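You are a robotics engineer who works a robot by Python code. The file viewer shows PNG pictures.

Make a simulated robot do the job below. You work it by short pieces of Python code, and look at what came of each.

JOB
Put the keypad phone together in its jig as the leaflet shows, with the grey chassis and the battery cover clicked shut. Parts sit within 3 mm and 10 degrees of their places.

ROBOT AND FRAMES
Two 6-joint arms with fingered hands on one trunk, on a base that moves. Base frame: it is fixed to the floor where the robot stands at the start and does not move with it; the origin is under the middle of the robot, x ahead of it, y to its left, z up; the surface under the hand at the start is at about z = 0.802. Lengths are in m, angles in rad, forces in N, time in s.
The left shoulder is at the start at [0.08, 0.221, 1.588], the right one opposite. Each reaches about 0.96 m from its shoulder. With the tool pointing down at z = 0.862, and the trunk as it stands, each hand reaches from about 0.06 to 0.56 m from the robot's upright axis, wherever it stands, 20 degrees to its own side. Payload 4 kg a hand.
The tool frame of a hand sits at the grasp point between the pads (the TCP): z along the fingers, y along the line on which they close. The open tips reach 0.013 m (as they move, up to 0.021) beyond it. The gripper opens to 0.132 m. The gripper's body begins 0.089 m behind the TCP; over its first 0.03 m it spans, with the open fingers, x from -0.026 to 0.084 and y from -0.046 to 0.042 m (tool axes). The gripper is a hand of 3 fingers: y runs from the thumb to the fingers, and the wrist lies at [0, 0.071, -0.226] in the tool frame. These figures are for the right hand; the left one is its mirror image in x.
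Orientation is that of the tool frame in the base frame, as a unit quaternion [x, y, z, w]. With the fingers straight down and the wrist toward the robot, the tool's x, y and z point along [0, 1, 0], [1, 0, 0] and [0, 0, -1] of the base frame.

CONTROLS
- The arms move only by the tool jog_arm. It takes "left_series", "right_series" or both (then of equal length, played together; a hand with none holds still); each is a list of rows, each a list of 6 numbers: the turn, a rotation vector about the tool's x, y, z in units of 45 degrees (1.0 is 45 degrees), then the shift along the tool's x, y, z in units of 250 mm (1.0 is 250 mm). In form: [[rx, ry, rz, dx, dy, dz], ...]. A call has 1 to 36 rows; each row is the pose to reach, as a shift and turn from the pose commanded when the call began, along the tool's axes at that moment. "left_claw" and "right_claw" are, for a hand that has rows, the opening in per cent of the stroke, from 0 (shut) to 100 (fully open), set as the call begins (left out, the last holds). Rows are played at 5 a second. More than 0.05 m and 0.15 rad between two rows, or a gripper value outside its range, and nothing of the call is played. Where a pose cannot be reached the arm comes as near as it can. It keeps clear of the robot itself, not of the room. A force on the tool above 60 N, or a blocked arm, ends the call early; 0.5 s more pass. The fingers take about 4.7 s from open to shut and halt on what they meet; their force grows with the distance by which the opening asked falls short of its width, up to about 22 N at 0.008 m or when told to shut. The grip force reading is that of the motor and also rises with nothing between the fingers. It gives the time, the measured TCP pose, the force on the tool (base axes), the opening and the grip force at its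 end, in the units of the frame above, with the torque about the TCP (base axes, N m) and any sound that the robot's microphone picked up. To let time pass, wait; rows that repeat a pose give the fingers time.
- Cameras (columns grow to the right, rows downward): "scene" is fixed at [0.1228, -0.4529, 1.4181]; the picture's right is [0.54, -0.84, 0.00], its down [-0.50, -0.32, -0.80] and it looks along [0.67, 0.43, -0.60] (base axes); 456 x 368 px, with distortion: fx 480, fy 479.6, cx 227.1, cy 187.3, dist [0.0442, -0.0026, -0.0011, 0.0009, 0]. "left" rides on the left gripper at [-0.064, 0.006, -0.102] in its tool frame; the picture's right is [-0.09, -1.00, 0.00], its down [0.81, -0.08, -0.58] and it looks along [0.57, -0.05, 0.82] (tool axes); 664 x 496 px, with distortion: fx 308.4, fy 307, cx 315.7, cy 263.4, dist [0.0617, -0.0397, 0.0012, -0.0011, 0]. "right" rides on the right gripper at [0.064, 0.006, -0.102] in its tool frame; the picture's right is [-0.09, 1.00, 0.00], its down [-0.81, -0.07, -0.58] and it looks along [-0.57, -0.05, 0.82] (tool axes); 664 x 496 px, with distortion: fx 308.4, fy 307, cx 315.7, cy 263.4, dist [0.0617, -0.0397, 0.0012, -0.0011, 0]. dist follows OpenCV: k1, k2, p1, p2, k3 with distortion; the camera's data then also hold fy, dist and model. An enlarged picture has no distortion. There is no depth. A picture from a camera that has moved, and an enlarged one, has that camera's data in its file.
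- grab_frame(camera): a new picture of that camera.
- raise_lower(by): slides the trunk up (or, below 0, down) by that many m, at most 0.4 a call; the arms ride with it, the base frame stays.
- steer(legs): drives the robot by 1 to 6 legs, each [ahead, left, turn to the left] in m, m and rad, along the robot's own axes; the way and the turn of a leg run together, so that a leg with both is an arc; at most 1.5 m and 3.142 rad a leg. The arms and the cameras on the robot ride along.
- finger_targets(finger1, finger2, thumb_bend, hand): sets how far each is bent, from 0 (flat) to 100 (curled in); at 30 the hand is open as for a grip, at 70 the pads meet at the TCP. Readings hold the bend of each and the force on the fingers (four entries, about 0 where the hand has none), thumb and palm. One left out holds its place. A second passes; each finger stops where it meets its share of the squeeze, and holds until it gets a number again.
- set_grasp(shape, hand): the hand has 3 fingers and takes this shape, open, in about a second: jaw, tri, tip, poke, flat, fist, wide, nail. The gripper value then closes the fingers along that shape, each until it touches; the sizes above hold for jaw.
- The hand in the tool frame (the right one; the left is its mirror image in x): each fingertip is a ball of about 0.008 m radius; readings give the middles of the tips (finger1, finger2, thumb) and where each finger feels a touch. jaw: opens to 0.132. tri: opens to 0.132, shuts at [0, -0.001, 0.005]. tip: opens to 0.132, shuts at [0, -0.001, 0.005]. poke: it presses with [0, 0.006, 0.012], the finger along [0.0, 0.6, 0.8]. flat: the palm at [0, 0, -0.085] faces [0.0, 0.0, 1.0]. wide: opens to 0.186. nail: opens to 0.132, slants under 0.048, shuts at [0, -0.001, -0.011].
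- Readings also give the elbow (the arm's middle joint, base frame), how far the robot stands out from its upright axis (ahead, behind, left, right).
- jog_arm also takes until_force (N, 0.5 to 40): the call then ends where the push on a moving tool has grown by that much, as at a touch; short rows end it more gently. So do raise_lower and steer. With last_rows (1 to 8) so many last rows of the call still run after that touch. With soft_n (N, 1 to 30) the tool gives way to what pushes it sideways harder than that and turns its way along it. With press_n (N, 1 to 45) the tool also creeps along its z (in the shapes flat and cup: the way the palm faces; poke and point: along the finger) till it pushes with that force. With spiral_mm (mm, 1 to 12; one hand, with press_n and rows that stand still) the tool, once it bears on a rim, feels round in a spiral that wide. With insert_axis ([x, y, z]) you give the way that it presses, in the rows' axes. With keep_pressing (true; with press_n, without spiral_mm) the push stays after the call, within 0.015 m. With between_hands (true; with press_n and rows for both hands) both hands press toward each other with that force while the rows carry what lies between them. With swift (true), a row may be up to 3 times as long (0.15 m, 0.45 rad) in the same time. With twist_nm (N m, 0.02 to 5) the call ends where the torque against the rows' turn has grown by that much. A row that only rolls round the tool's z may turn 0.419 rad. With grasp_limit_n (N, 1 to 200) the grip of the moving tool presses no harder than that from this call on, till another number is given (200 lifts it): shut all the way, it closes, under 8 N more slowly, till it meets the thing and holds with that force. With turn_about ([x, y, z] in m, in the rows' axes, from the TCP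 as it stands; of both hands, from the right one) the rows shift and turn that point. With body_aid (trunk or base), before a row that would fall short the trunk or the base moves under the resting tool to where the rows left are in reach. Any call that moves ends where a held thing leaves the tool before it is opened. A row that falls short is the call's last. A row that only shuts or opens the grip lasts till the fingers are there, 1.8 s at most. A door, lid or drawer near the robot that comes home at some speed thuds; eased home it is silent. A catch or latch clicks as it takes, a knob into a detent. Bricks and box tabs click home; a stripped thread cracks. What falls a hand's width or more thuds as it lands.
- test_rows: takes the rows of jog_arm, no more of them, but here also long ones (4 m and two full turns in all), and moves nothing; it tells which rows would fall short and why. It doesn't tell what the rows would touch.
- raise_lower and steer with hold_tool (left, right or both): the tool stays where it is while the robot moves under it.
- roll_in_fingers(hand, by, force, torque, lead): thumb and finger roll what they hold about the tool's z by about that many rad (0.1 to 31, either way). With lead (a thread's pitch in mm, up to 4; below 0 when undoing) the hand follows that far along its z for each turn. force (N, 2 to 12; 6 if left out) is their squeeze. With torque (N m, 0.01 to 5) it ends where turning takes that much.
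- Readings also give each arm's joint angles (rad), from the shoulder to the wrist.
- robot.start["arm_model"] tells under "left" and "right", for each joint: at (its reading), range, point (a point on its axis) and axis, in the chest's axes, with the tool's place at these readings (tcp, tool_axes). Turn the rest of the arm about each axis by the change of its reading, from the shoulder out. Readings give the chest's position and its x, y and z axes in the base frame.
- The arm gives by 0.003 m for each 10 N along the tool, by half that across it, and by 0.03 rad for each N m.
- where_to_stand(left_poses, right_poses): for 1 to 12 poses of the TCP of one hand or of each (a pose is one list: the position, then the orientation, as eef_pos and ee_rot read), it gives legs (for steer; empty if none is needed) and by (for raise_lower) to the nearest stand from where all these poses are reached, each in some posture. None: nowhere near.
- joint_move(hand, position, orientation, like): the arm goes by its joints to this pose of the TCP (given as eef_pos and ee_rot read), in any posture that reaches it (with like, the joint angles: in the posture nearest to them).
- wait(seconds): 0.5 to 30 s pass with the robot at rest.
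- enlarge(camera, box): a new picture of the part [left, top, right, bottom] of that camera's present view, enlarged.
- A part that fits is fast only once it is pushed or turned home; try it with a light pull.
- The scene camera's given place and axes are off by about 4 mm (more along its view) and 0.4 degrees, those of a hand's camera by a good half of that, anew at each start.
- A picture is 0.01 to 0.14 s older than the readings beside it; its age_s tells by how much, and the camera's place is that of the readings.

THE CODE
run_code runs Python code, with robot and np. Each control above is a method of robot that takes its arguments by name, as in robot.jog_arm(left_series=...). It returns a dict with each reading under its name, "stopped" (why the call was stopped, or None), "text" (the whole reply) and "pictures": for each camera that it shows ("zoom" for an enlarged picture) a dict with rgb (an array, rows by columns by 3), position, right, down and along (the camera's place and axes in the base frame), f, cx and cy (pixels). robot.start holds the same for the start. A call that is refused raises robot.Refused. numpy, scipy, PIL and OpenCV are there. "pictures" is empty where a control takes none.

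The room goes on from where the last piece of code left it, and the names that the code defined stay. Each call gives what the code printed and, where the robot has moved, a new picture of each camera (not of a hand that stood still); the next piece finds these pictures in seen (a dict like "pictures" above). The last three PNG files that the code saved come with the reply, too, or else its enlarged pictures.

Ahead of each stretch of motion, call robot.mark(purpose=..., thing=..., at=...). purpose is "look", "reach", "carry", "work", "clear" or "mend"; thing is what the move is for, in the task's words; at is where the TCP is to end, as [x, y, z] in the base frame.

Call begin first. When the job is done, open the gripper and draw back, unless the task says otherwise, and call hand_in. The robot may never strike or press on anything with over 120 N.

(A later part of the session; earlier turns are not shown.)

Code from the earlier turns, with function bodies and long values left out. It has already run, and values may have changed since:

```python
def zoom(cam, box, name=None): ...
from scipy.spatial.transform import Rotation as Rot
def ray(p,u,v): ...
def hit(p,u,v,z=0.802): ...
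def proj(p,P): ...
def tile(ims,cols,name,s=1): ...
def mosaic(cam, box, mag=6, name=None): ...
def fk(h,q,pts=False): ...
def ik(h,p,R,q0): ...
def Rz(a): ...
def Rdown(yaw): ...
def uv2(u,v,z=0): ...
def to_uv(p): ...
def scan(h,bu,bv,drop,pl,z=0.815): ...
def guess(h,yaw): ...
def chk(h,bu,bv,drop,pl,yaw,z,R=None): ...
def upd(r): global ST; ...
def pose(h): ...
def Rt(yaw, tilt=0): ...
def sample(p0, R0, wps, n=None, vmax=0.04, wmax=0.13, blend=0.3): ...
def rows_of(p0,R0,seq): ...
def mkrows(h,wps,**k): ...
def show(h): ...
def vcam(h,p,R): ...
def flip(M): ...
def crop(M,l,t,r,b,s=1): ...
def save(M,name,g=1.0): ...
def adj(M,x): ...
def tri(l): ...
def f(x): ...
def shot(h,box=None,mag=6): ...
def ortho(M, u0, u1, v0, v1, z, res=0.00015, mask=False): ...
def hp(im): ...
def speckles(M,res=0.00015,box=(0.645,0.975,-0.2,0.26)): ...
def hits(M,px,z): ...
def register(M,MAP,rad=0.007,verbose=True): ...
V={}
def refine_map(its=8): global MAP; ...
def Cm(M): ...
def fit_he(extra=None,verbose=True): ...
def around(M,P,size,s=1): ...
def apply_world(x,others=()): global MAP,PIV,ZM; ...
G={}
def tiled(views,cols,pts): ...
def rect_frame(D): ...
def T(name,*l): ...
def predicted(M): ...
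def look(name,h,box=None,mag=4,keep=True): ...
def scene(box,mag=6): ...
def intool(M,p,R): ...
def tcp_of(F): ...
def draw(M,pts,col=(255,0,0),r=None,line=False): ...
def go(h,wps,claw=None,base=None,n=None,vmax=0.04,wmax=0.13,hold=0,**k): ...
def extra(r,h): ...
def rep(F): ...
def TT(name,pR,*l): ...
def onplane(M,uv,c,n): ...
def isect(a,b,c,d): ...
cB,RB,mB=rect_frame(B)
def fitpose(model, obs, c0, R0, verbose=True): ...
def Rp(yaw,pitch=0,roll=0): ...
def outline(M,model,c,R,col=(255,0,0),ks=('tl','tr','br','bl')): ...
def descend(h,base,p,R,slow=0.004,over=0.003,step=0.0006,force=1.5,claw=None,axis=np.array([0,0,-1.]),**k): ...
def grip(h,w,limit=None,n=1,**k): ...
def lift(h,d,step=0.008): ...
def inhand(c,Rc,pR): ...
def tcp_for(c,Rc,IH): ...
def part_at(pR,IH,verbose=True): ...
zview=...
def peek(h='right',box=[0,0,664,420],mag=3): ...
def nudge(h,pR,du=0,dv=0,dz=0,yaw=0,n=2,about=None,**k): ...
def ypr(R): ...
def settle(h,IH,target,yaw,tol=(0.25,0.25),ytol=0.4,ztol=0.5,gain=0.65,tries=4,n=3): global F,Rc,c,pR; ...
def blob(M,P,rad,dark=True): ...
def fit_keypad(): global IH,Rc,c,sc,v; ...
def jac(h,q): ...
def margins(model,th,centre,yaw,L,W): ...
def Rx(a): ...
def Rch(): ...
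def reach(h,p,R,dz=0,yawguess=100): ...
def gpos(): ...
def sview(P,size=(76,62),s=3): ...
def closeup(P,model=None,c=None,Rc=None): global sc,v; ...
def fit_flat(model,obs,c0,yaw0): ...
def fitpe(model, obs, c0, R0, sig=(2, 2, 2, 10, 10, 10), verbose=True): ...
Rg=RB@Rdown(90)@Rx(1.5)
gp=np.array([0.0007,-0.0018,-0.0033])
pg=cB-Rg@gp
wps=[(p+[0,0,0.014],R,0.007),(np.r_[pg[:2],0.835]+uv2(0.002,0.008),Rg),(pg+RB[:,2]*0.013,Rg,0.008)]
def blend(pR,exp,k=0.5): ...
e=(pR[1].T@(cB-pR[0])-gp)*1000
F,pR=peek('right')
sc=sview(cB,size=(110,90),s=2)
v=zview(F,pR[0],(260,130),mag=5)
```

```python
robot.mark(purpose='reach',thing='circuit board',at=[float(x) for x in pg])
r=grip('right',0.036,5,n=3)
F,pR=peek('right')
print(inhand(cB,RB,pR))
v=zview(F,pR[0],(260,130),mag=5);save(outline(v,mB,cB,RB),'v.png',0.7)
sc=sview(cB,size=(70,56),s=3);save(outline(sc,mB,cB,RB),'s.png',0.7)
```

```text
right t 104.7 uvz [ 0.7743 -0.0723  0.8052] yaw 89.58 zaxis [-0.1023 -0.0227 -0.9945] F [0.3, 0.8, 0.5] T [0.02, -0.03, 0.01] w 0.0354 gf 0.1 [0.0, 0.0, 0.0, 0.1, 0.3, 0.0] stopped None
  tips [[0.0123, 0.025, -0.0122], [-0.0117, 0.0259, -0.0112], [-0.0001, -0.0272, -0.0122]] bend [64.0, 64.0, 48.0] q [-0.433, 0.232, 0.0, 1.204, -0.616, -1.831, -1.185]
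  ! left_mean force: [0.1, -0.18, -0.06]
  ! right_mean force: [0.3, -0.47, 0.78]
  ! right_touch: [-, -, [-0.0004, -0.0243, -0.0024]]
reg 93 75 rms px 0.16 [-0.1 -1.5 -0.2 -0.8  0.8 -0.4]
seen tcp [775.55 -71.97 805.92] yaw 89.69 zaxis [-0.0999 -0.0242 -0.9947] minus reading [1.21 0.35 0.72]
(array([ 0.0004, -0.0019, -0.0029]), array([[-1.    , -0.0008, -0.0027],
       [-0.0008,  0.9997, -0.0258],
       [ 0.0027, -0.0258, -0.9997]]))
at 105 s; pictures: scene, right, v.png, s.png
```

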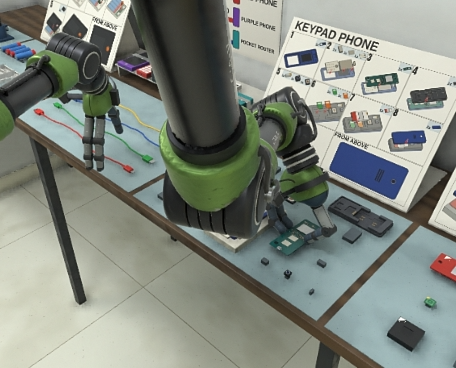

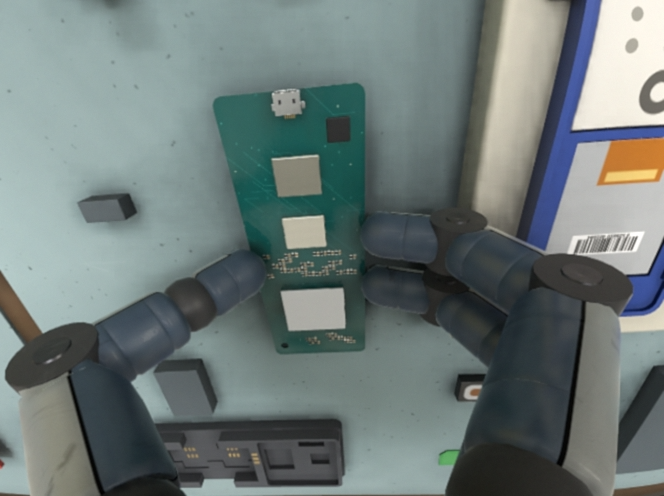

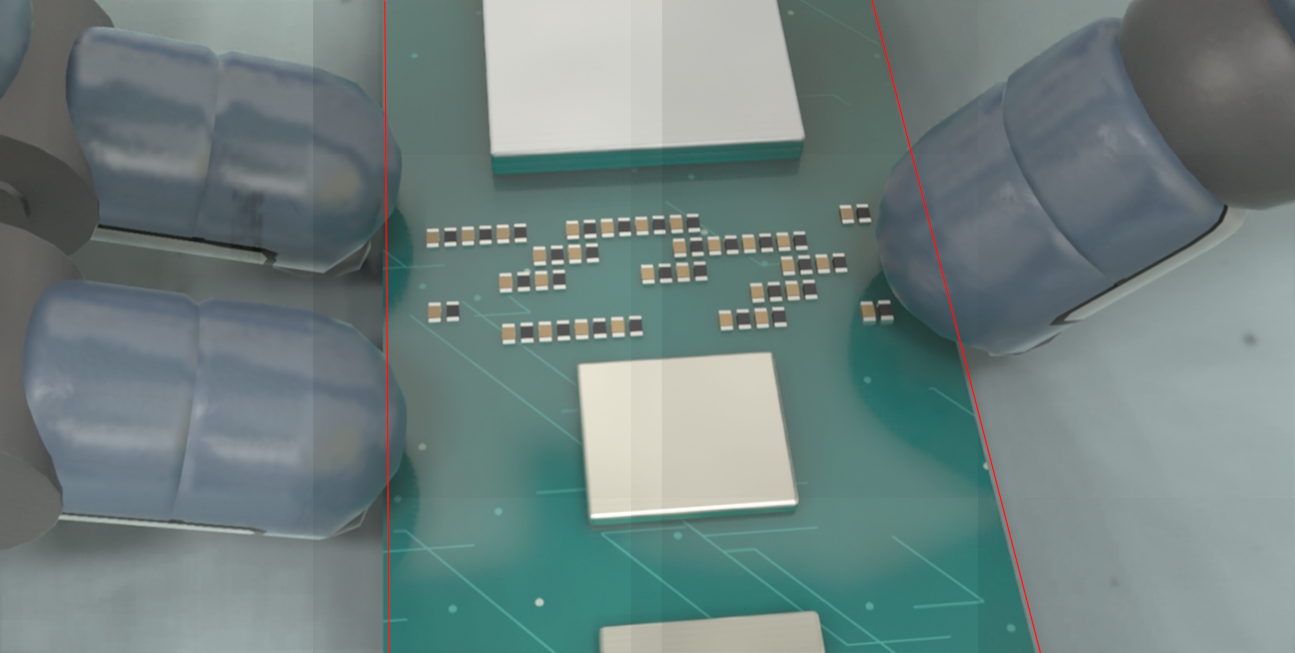

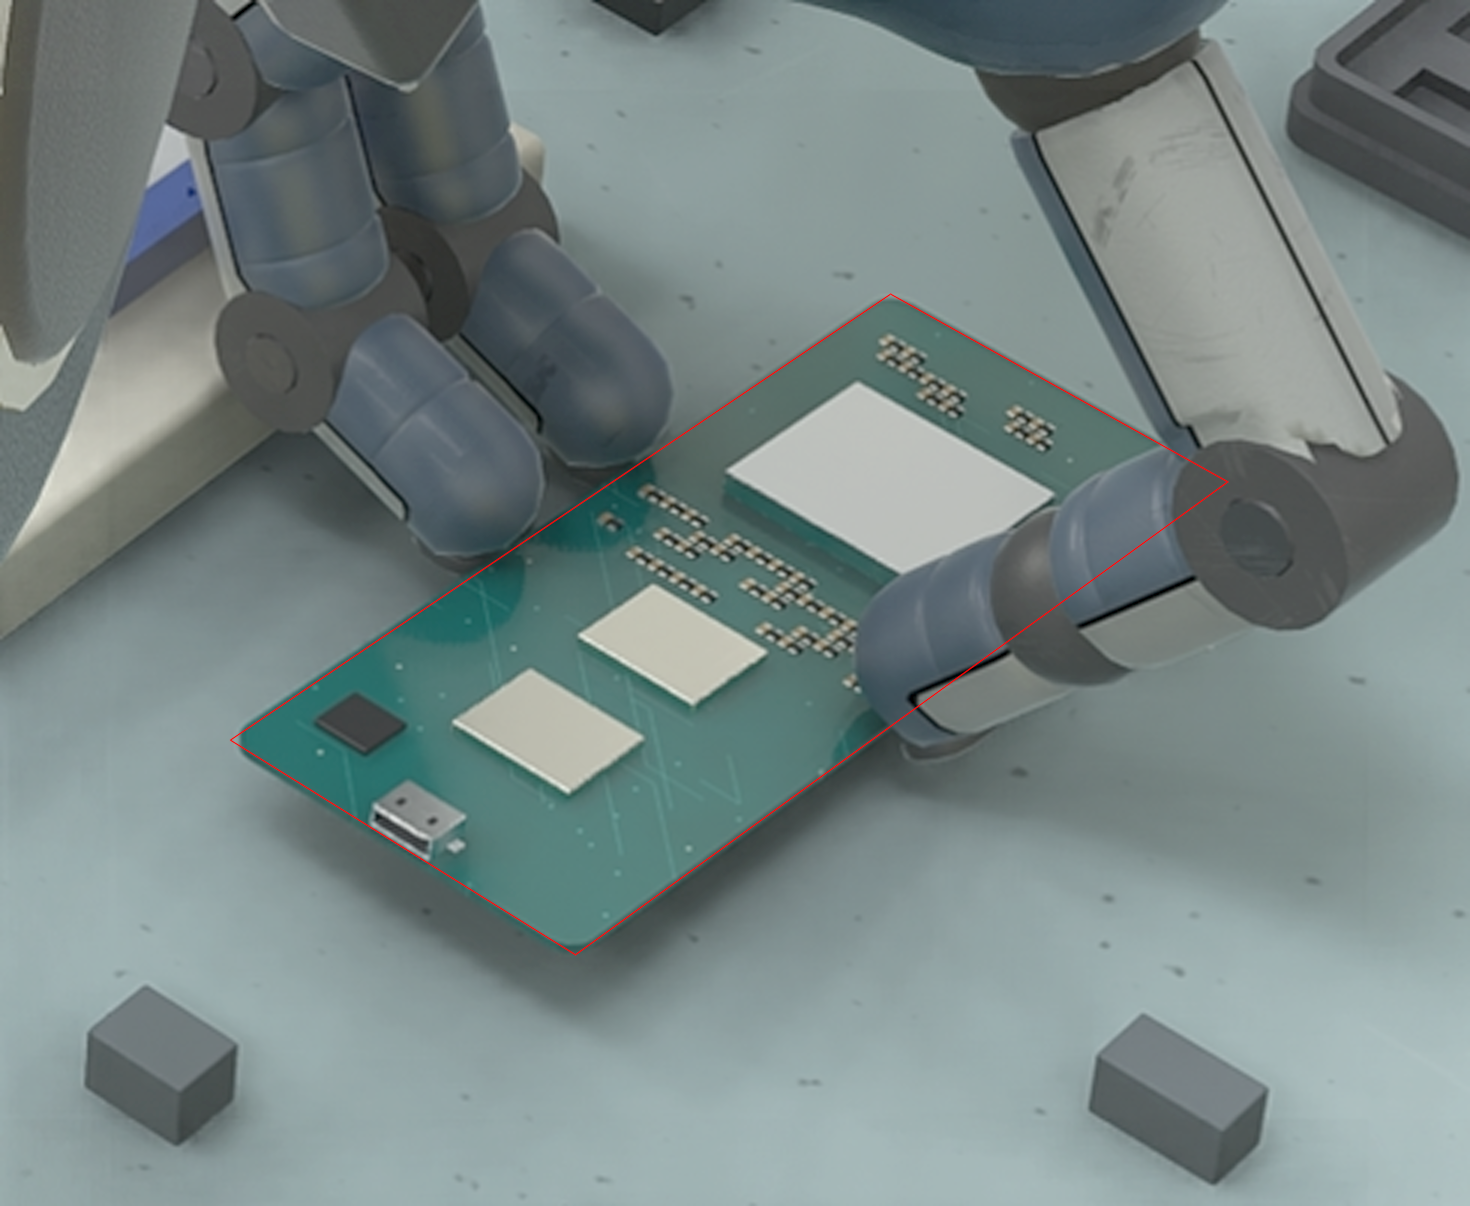

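```python
r=grip('right',0.0,5,n=6)
F,pR=peek('right')
print(inhand(cB,RB,pR))
v=zview(F,pR[0],(260,130),mag=5);save(outline(v,mB,cB,RB),'v.png',0.7)
sc=sview(cB,size=(70,56),s=3);save(outline(sc,mB,cB,RB),'s.png',0.7)
```

```text
right t 106.5 uvz [ 0.7745 -0.0724  0.8053] yaw 89.58 zaxis [-0.1023 -0.0227 -0.9945] F [-0.4, 0.0, 0.8] T [-0.03, 0.03, 0.0] w 0.0307 gf 4.9 [4.3, 4.8, 0.0, 0.0, 10.5, 0.0] stopped None
  tips [[0.0125, 0.0246, -0.0106], [-0.0121, 0.0235, -0.0104], [-0.0002, -0.0231, -0.0112]] bend [65.0, 65.0, 48.0] q [-0.433, 0.232, 0.0, 1.204, -0.616, -1.831, -1.187]
  ! left_mean force: [-0.09, -0.05, -0.16]
  ! right_mean force: [0.02, 0.02, 0.63]
  ! right_touch: [[0.0145, 0.0199, -0.0033], [-0.0102, 0.0206, -0.004], [-0.0031, -0.0241, -0.0035]]
reg 92 71 rms px 0.27 [-0.2 -1.4 -0.1 -1.   0.8 -0.3]
seen tcp [775.6  -71.98 805.98] yaw 89.69 zaxis [-0.1    -0.0242 -0.9947] minus reading [1.14 0.41 0.68]
(array([ 0.0005, -0.0019, -0.0028]), array([[-1.    , -0.0008, -0.0026],
       [-0.0007,  0.9997, -0.0258],
       [ 0.0026, -0.0258, -0.9997]]))
at 107 s; pictures: scene, right, v.png, s.png
```

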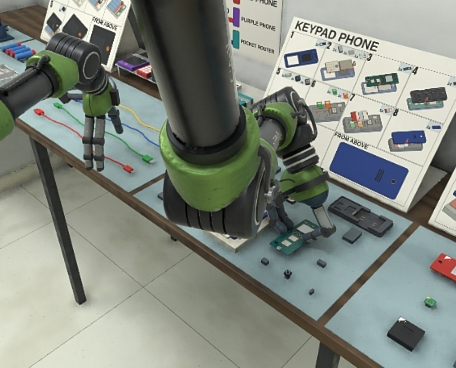

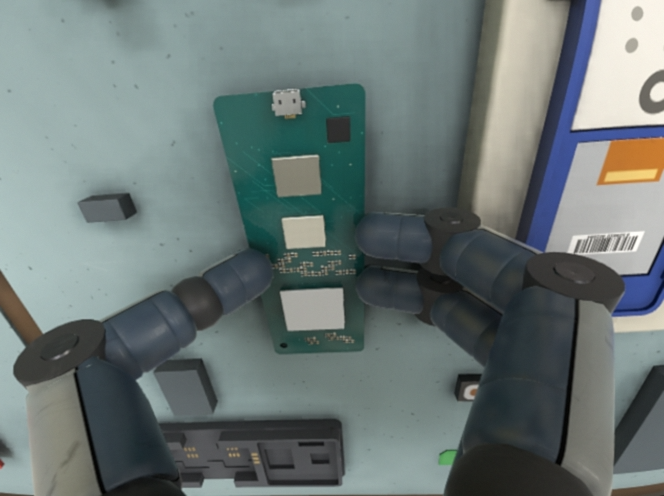

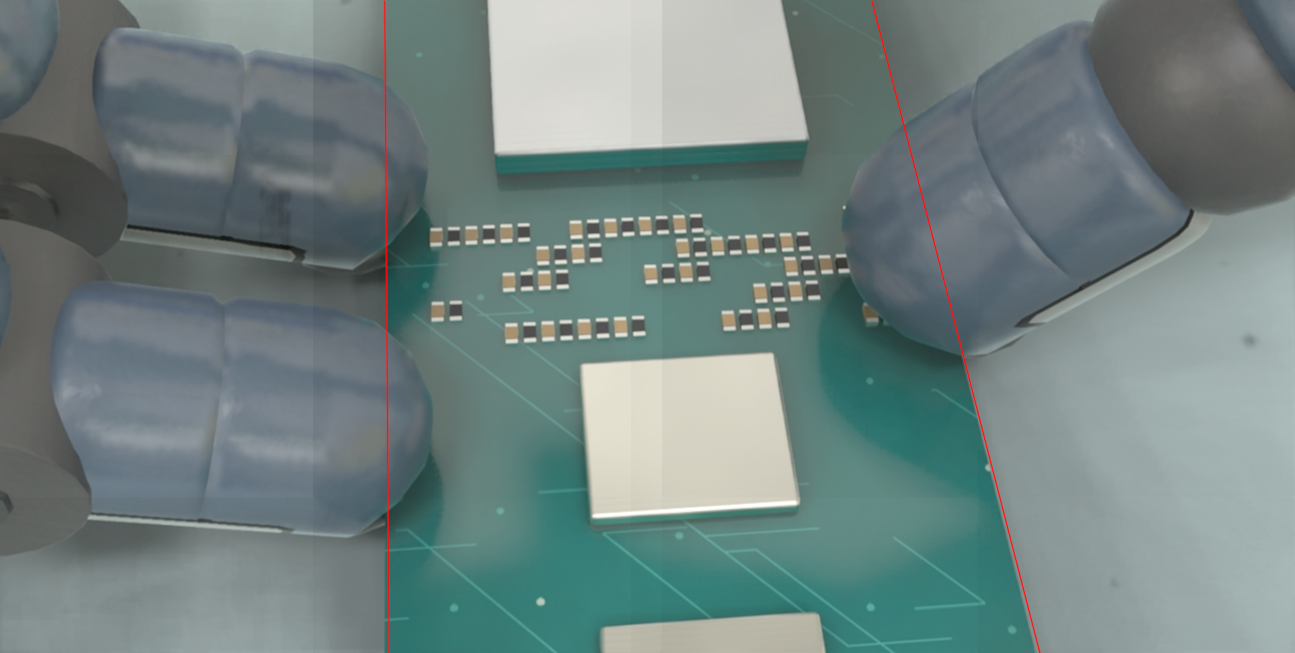

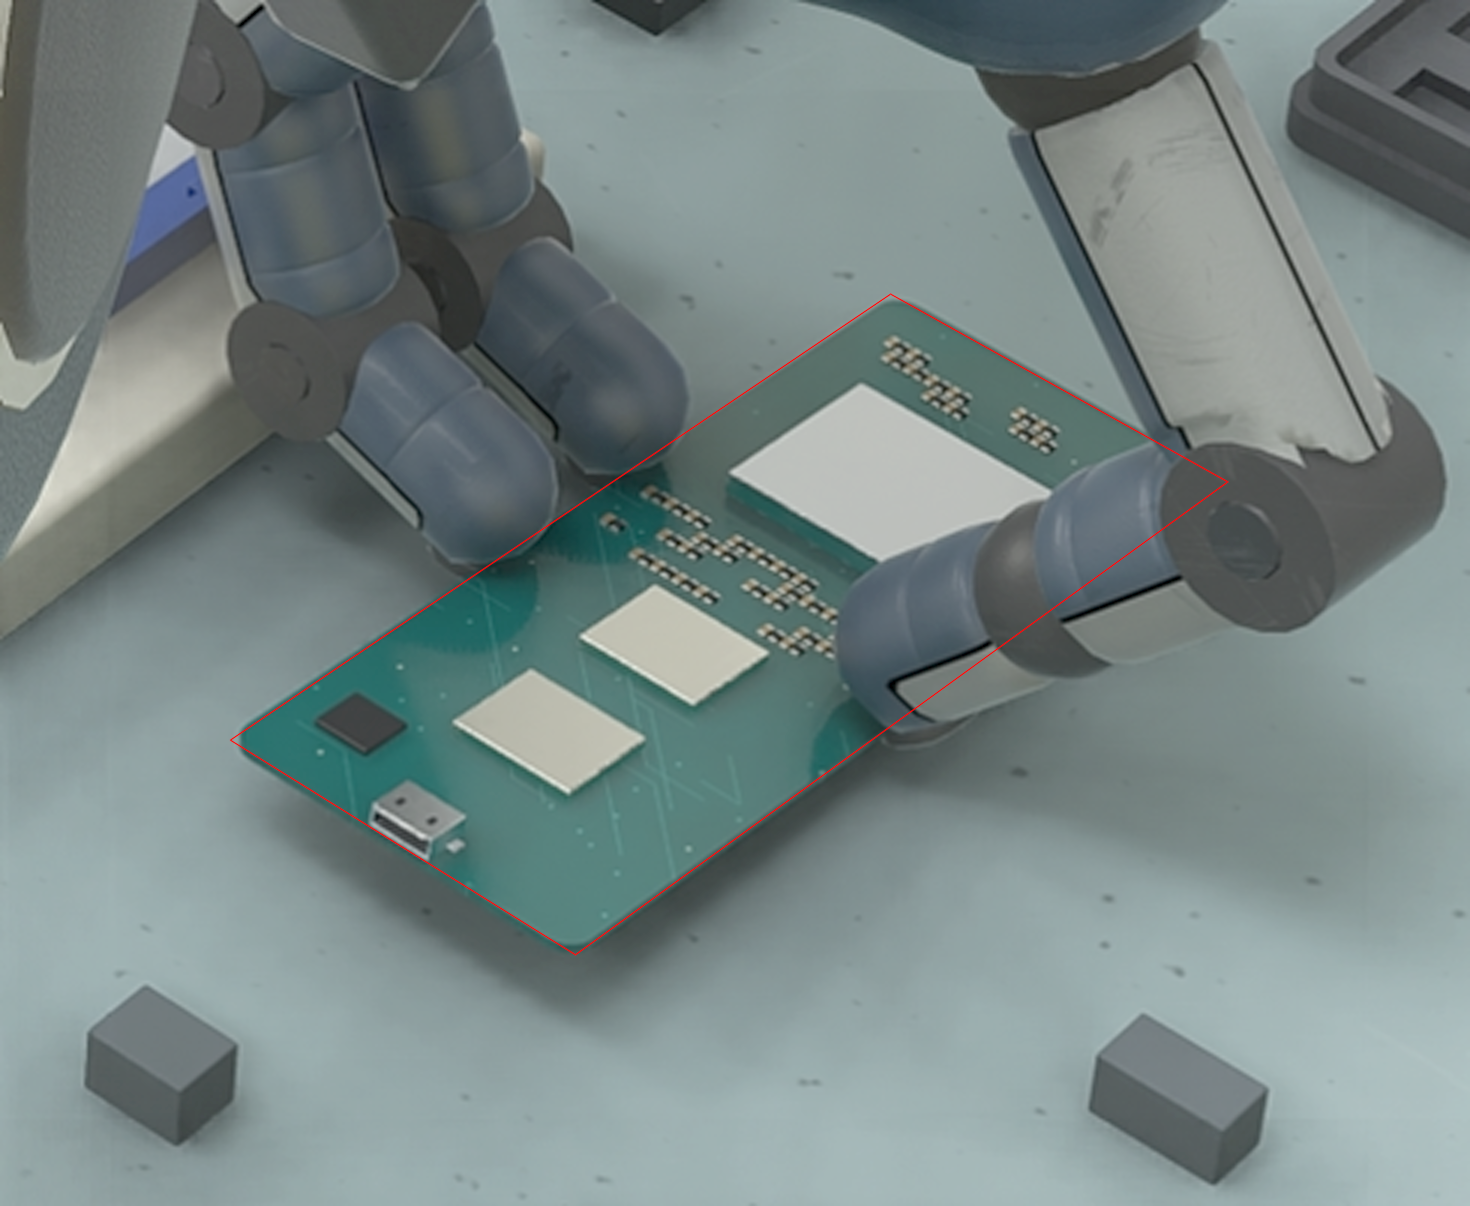

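```python
IH=inhand(cB,RB,pR)
tgt=tcp_for(uv2(0.741,0.0243,0.8215),Rp(-0.35),IH)
robot.mark(purpose='carry',thing='circuit board',at=[float(x) for x in tgt[0]])
r=upd(robot.raise_lower(by=0.04));show('right');extra(r,'right')
F,pR=peek('right')
c,Rc=part_at(pR,IH)
v=zview(F,c,(200,300),mag=4);save(outline(v,mB,c,Rc),'v.png',0.7)
sc=sview(c,size=(70,56),s=3);save(outline(sc,mB,c,Rc),'s.png',0.7)
```

```text
right t 107.5 uvz [ 0.7743 -0.0715  0.8448] yaw 89.58 zaxis [-0.1023 -0.0227 -0.9945] F [-0.4, 0.4, -0.8] T [-0.03, 0.0, 0.02] w 0.0307 gf 5.0 [4.6, 5.0, 0.0, 0.0, 10.3, 0.0] stopped None
  tips [[0.0125, 0.0246, -0.0106], [-0.0121, 0.0235, -0.0104], [-0.0002, -0.0231, -0.0112]] bend [65.0, 65.0, 48.0] q [-0.433, 0.234, 0.0, 1.199, -0.616, -1.829, -1.183]
  ! right_touch: [[0.0125, 0.0201, -0.0037], [-0.0095, 0.0204, -0.0047], [-0.0032, -0.0245, -0.0036]]
reg 103 88 rms px 0.14 [-0.2  0.4 -0.3 -0.4 -1.4  2.9]
seen tcp [775.16 -71.79 844.96] yaw 89.68 zaxis [-0.1008 -0.0246 -0.9946] minus reading [ 0.85 -0.28  0.16]
part [774.96 -73.61 847.82] ypr [-0.52  5.92  0.02]
at 108 s; pictures: scene, right, left, v.png, s.png
```

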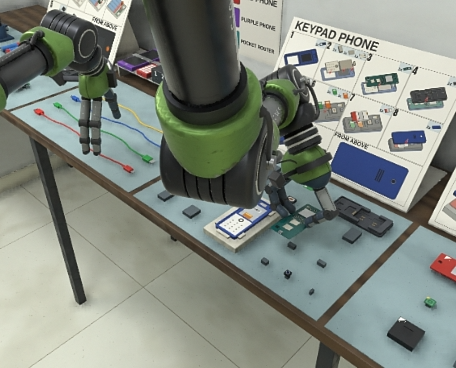

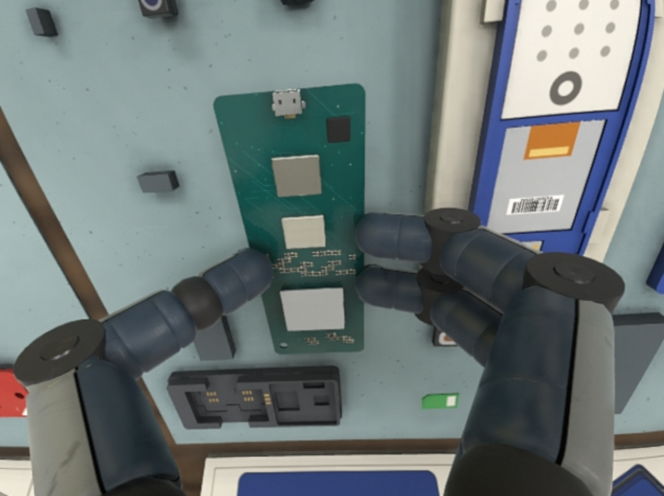

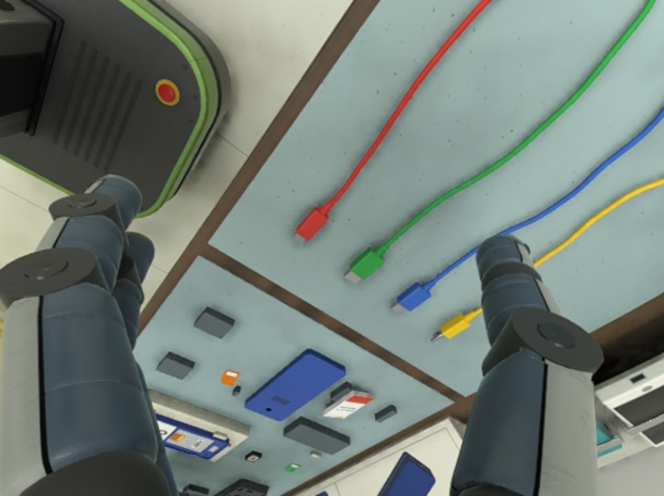

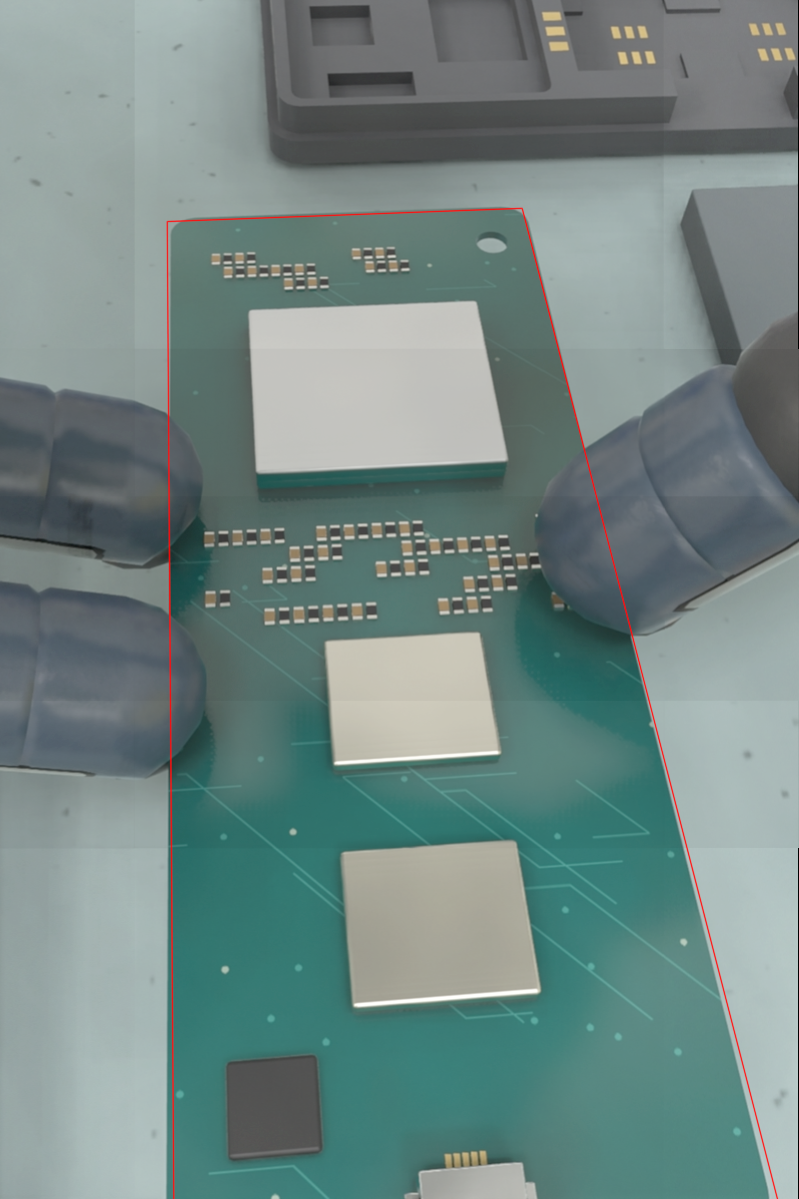

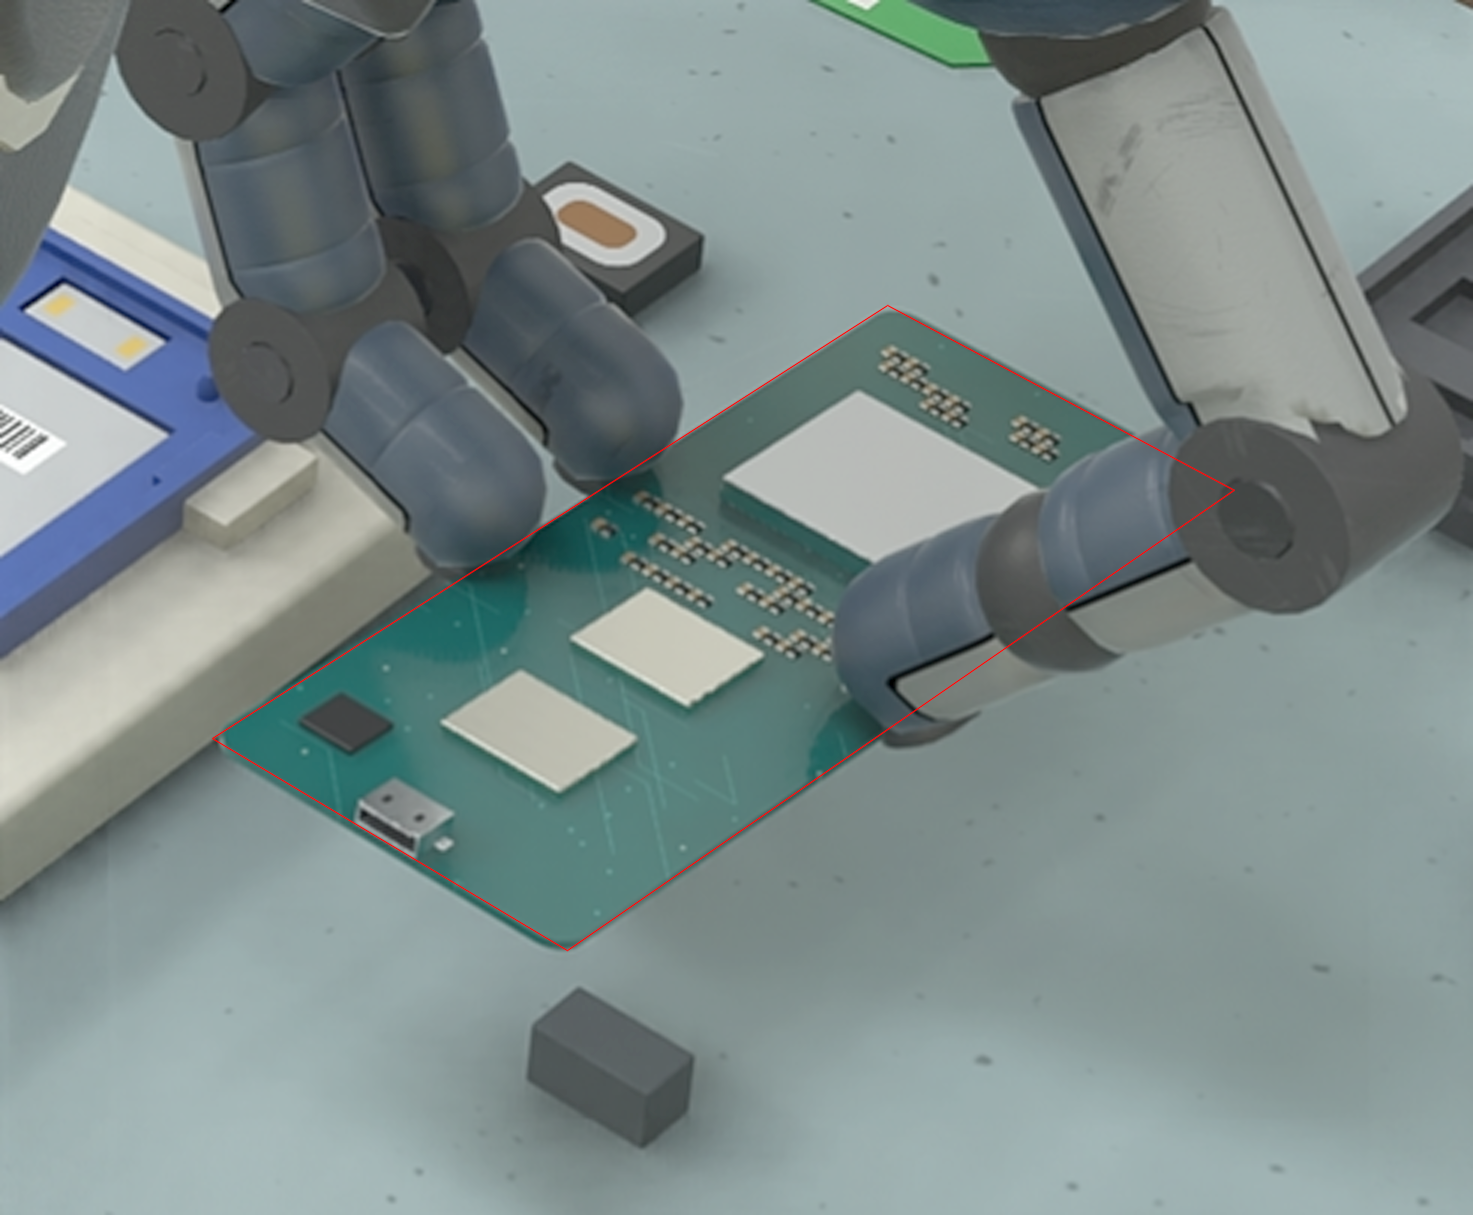

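```python
Fc1=look('Rc1','right',None,6)
Lc1=look('Lc1','left',None,6)
Sc1=scene([150,170,420,310]);V['Sc1']=Sc1
print([k for k in G])
pin=uv2(0.792,0.0071,0.8235)
a=around(draw(Sc1,[pin]),uv2(0.76,0.02,0.82),(440,340),3);save(a,'a.png',0.7)
b=around(Fc1,uv2(0.74,0.024,0.82),(1500,2200),0.6);save(b,'b.png',0.7)
cc=around(Fc1,uv2(0.905,-0.124,0.81),(1200,500),1.3);save(cc,'c.png',0.6)
```

```text
reg 125 103 rms px 0.35 [-0.2  0.4 -0.3 -0.3 -1.3  2.9]
reg 291 251 rms px 0.19 [-0.8 -0.1 -0.3 -0.6 -0.8  2. ]
['dp_tl', 'dp_tr', 'dp_bl', 'dp_br', 'kp_tl', 'kp_tr', 'kp_bl', 'kp_br', 'ep_tl', 'ep_tr', 'ep_bl', 'ep_br', 'w_tl', 'w_tr', 'w_bl', 'w_br', 'pin', 'lipL1', 'lipL2', 'kh_tl', 'kh_tr']
at 108 s; pictures: a.png, b.png, c.png
```

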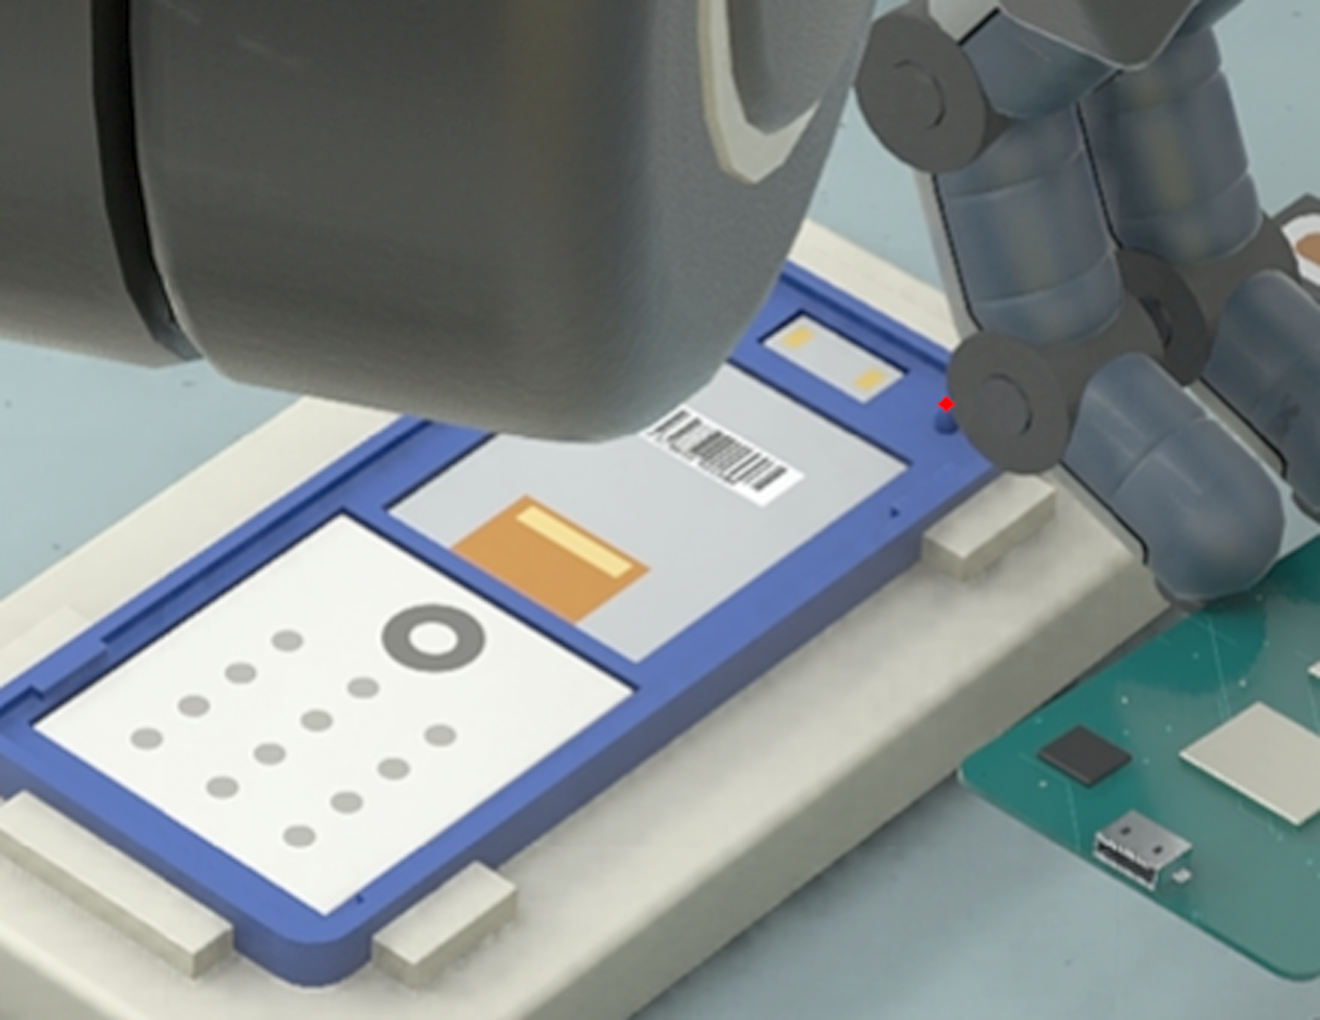

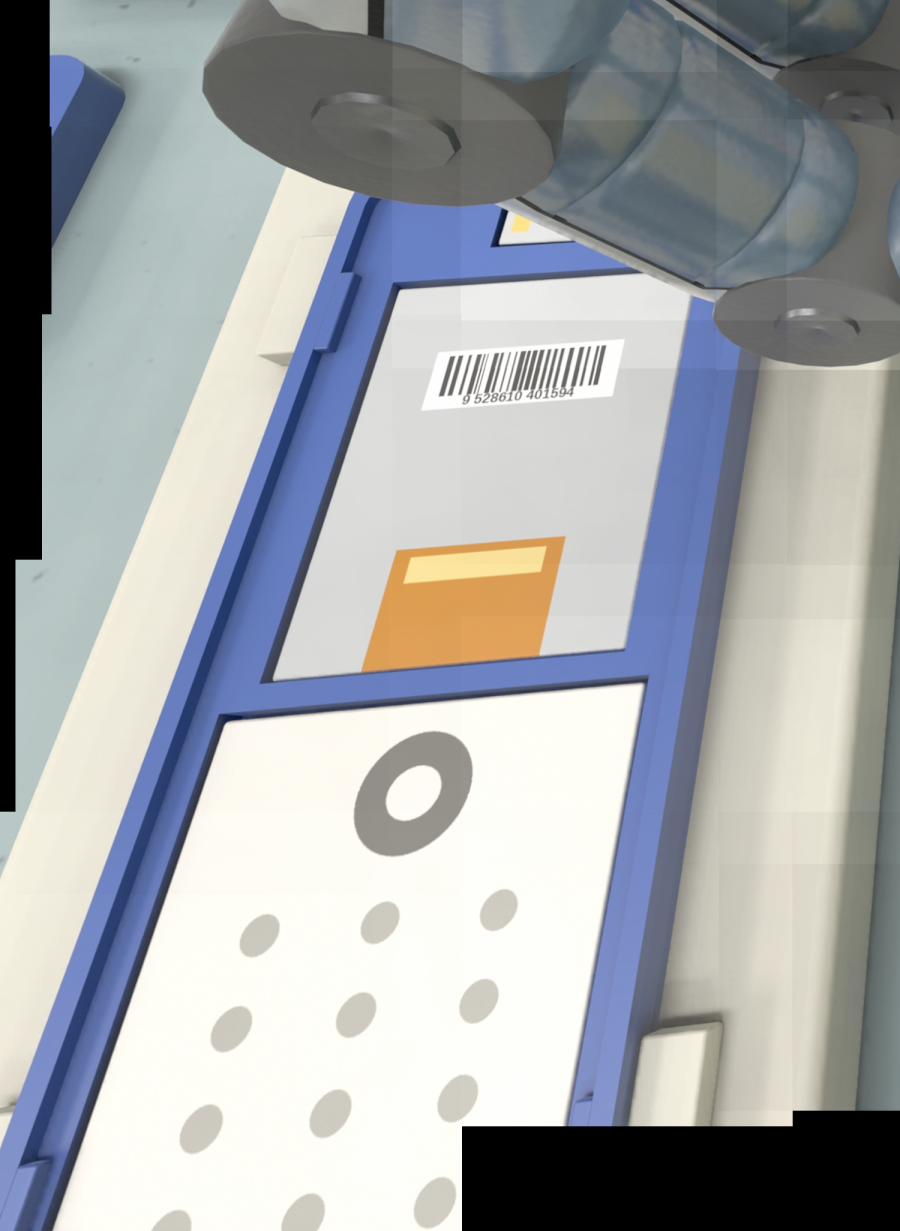

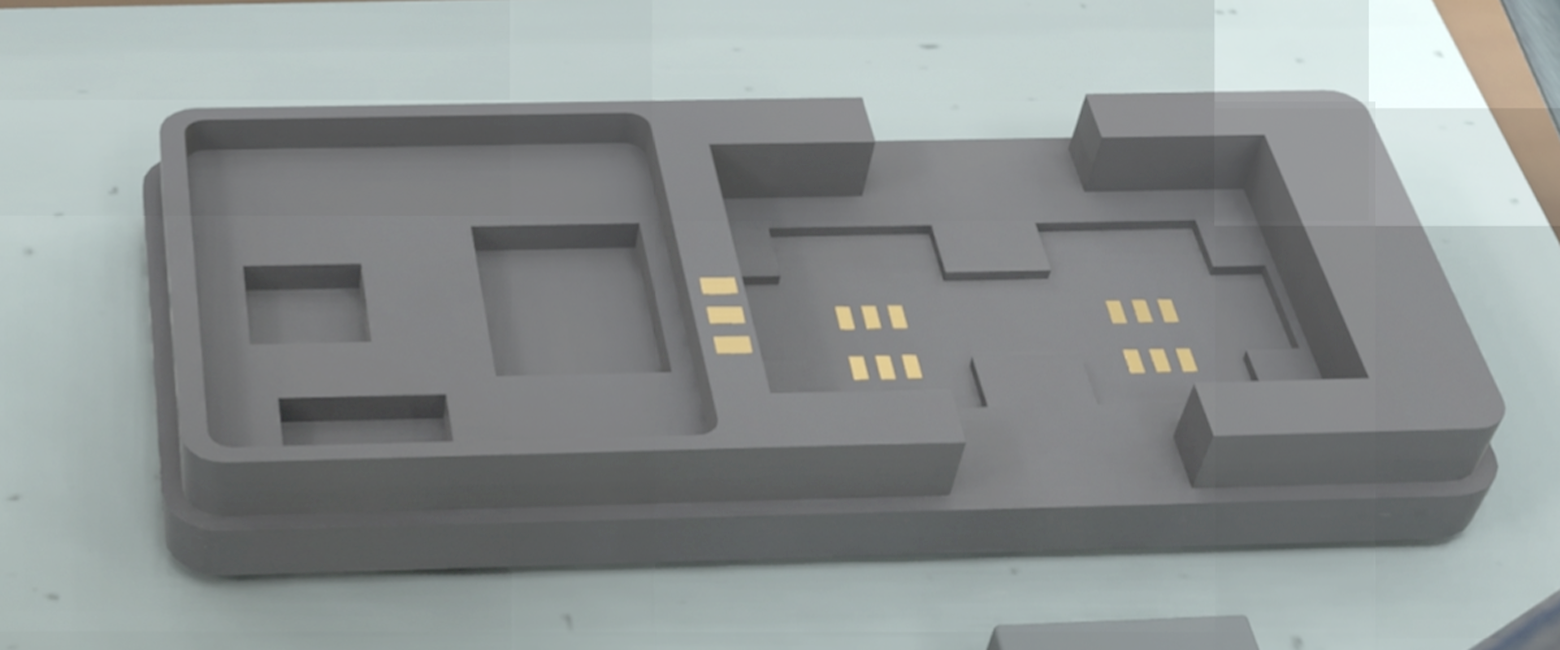

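```python
cS0=uv2(0.741,0.0243,0.8205);RS0=Rp(-0.35)
mS={k:RS0.T@(G[k]-cS0) for k in G}
print({k:(x*1000).round(2).tolist() for k,x in mS.items()})
obsb=[('dp_tl',b,(394,283)),('dp_bl',b,(260,683)),('dp_br',b,(625,651)),('kp_tl',b,(220,715)),('kp_tr',b,(648,676))]
obsa=[('dp_tr',a,(912,464)),('dp_br',a,(638,663)),('dp_bl',a,(383,507)),('kp_tl',a,(343,508)),('kp_tr',a,(640,688)),('kp_br',a,(325,916)),('kp_bl',a,(28,722))]
fit_flat(mS,obsb,cS0,-0.35);fit_flat(mS,obsa,cS0,-0.35)
cS,RS=fitpose(mS,obsa+obsb,cS0,RS0)
o1=ortho(Fc1,0.675,0.81,-0.008,0.056,0.8223,res=0.0001);o2=ortho(Sc1,0.675,0.81,-0.008,0.056,0.8223,res=0.0001)
tile([(255*(o/255.)**0.7).astype(np.uint8) for o in (o1,o2)],2,'o.png')
```

```text
{'dp_tl': [43.61, 18.08, 0.13], 'dp_tr': [43.71, -18.45, 0.1], 'dp_bl': [-1.41, 18.48, -0.4], 'dp_br': [-1.76, -18.39, 0.04], 'kp_tl': [-4.57, 21.05, 0.1], 'kp_tr': [-4.44, -21.37, -0.18], 'kp_bl': [-53.07, 21.24, -0.14], 'kp_br': [-53.13, -21.44, 0.08], 'ep_tl': [55.72, 7.63, 0.0], 'ep_tr': [55.66, -7.92, 0.06], 'ep_bl': [48.09, 7.69, 0.07], 'ep_br': [48.13, -7.98, 0.04], 'w_tl': [40.25, 14.4, -2.43], 'w_tr': [40.83, -14.88, -3.01], 'w_bl': [2.9, 14.4, -2.65], 'w_br': [3.29, -14.94, -3.1], 'pin': [51.13, -16.97, 2.96], 'lipL1': [34.72, 23.48, 1.8], 'lipL2': [-49.94, 23.46, 1.78], 'kh_tl': [-8.47, 17.28, -2.55], 'kh_tr': [-7.73, -17.91, -3.43]}
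flat centre [741.02  24.22 820.5 ] yaw -0.55 rms 1.1
flat centre [741.05  24.14 820.5 ] yaw -0.60 rms 1.2
centre [741.04  24.17 820.52] ypr [-0.56  0.01  0.28] rms 1.1 max 2.7
at 108 s; pictures: o.png
```

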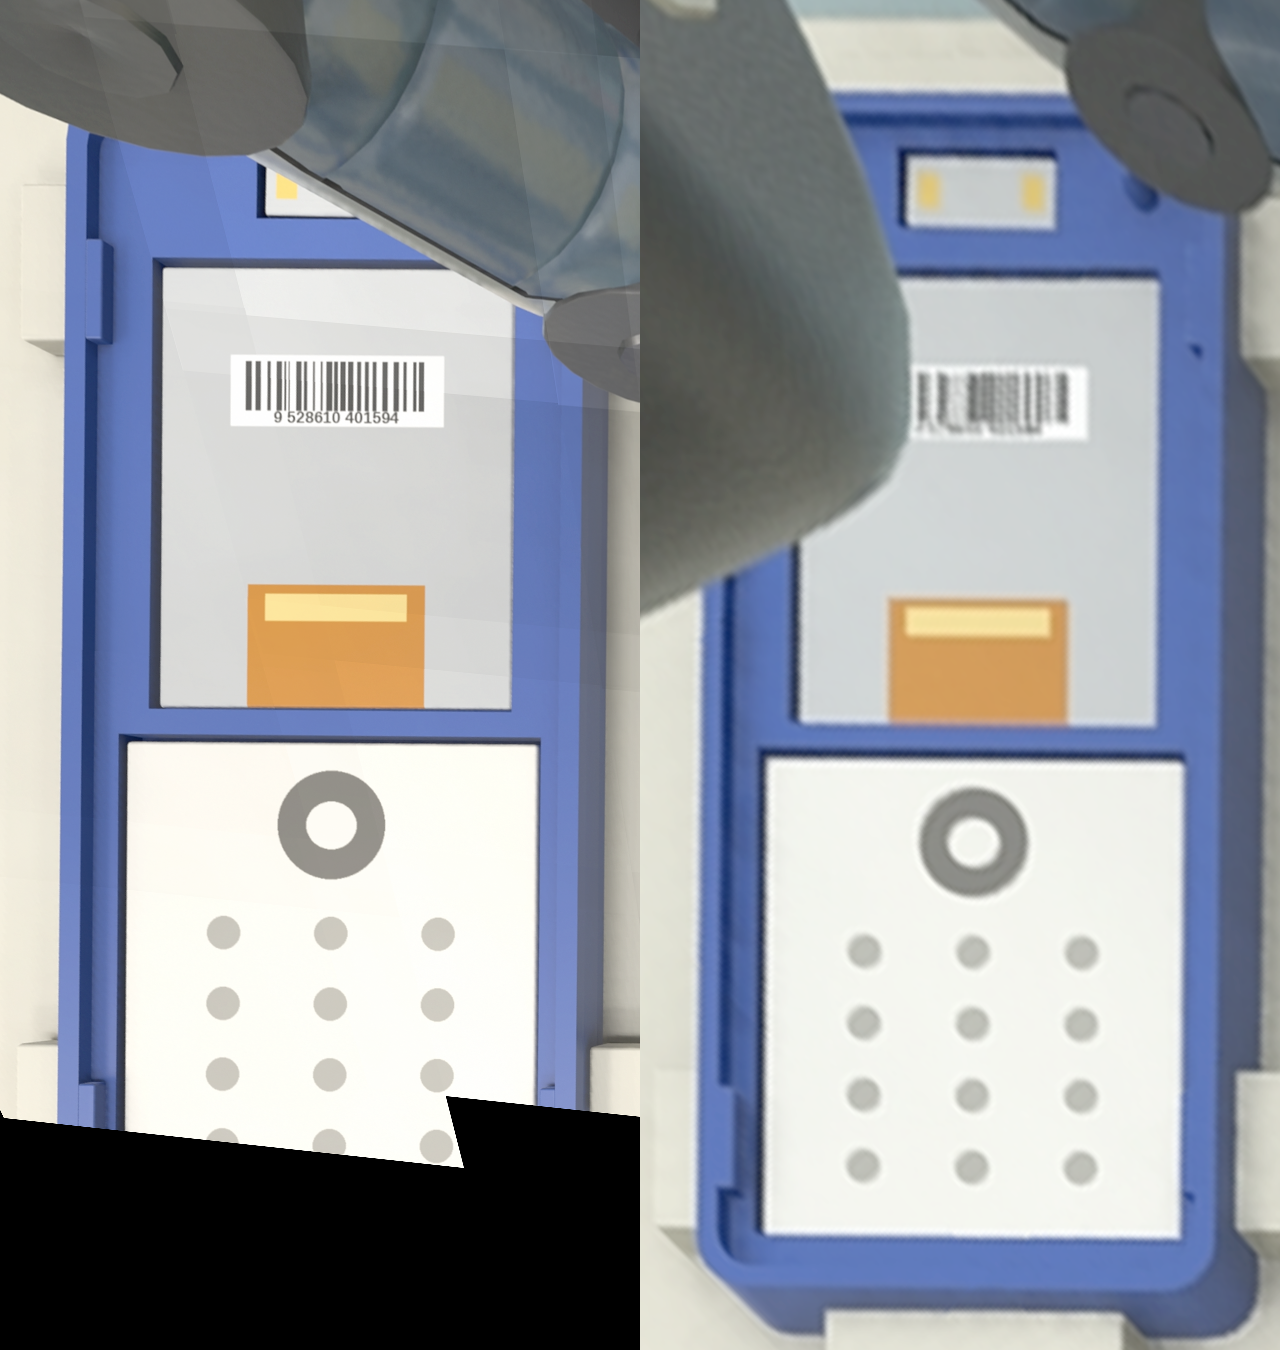

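```python
JY=-0.57;cS=uv2(0.74103,0.02418,0.8205);RS=Rp(JY)
ov=dict(s1=(249,310),s2=(476,302),s3=(507,462),s4=(256,473),a1=(325,640),a2=(482,633),a3=(500,752),a4=(333,765),b1=(341,852),b2=(516,841),b3=(540,992),b4=(352,1006),hole=(492,242))
os_=dict(s1=(858,391),s4=(724,480),a1=(647,589),a2=(763,657),a3=(689,706),a4=(571,637),b1=(521,671),b2=(637,740),b3=(560,791),b4=(442,722))
c,Rc=fitpose(mB,[(k,v,o) for k,o in ov.items()]+[(k,sc,o) for k,o in os_.items()],c,Rc)
IH=inhand(c,Rc,pR);print(IH[0]*1000)
vB=intool(v,*pR)
cT=cS+RS@np.array([0.0002,0,0.0035]);RT=Rp(JY,1.5,0)
pt,Rt_=tcp_for(cT,RT,IH);print(to_uv(pt)*1000)
ph=pt+[0,0,0.007]
wps=[(ph+uv2(0.004,-0.012,0.012),Rt_,0.03),(ph,Rt_,0.01)]
seq=sample(*pR,wps);print([(to_uv(p)*1000).round(0).tolist() for p,R in seq])
print(robot.test_rows(right_series=rows_of(*pR,seq))['text'])
```

```text
centre [775.2  -73.48 847.63] ypr [-1.04  5.8   0.05] rms 1.1 max 2.8
[ 0.2108 -1.7598 -2.6267]
[741.372   25.8659 821.322 ]
[[772.0, -63.0, 844.0], [766.0, -45.0, 843.0], [756.0, -18.0, 842.0], [748.0, 5.0, 840.0], [744.0, 19.0, 835.0], [742.0, 24.0, 831.0], [741.0, 26.0, 828.0]]
every row is in reach
right fingertips at the last pose, as now bent (base frame): [[0.728, -0.079, 0.84], [0.752, -0.084, 0.839], [0.731, -0.129, 0.842]]
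at 108 s; pictures: scene
```

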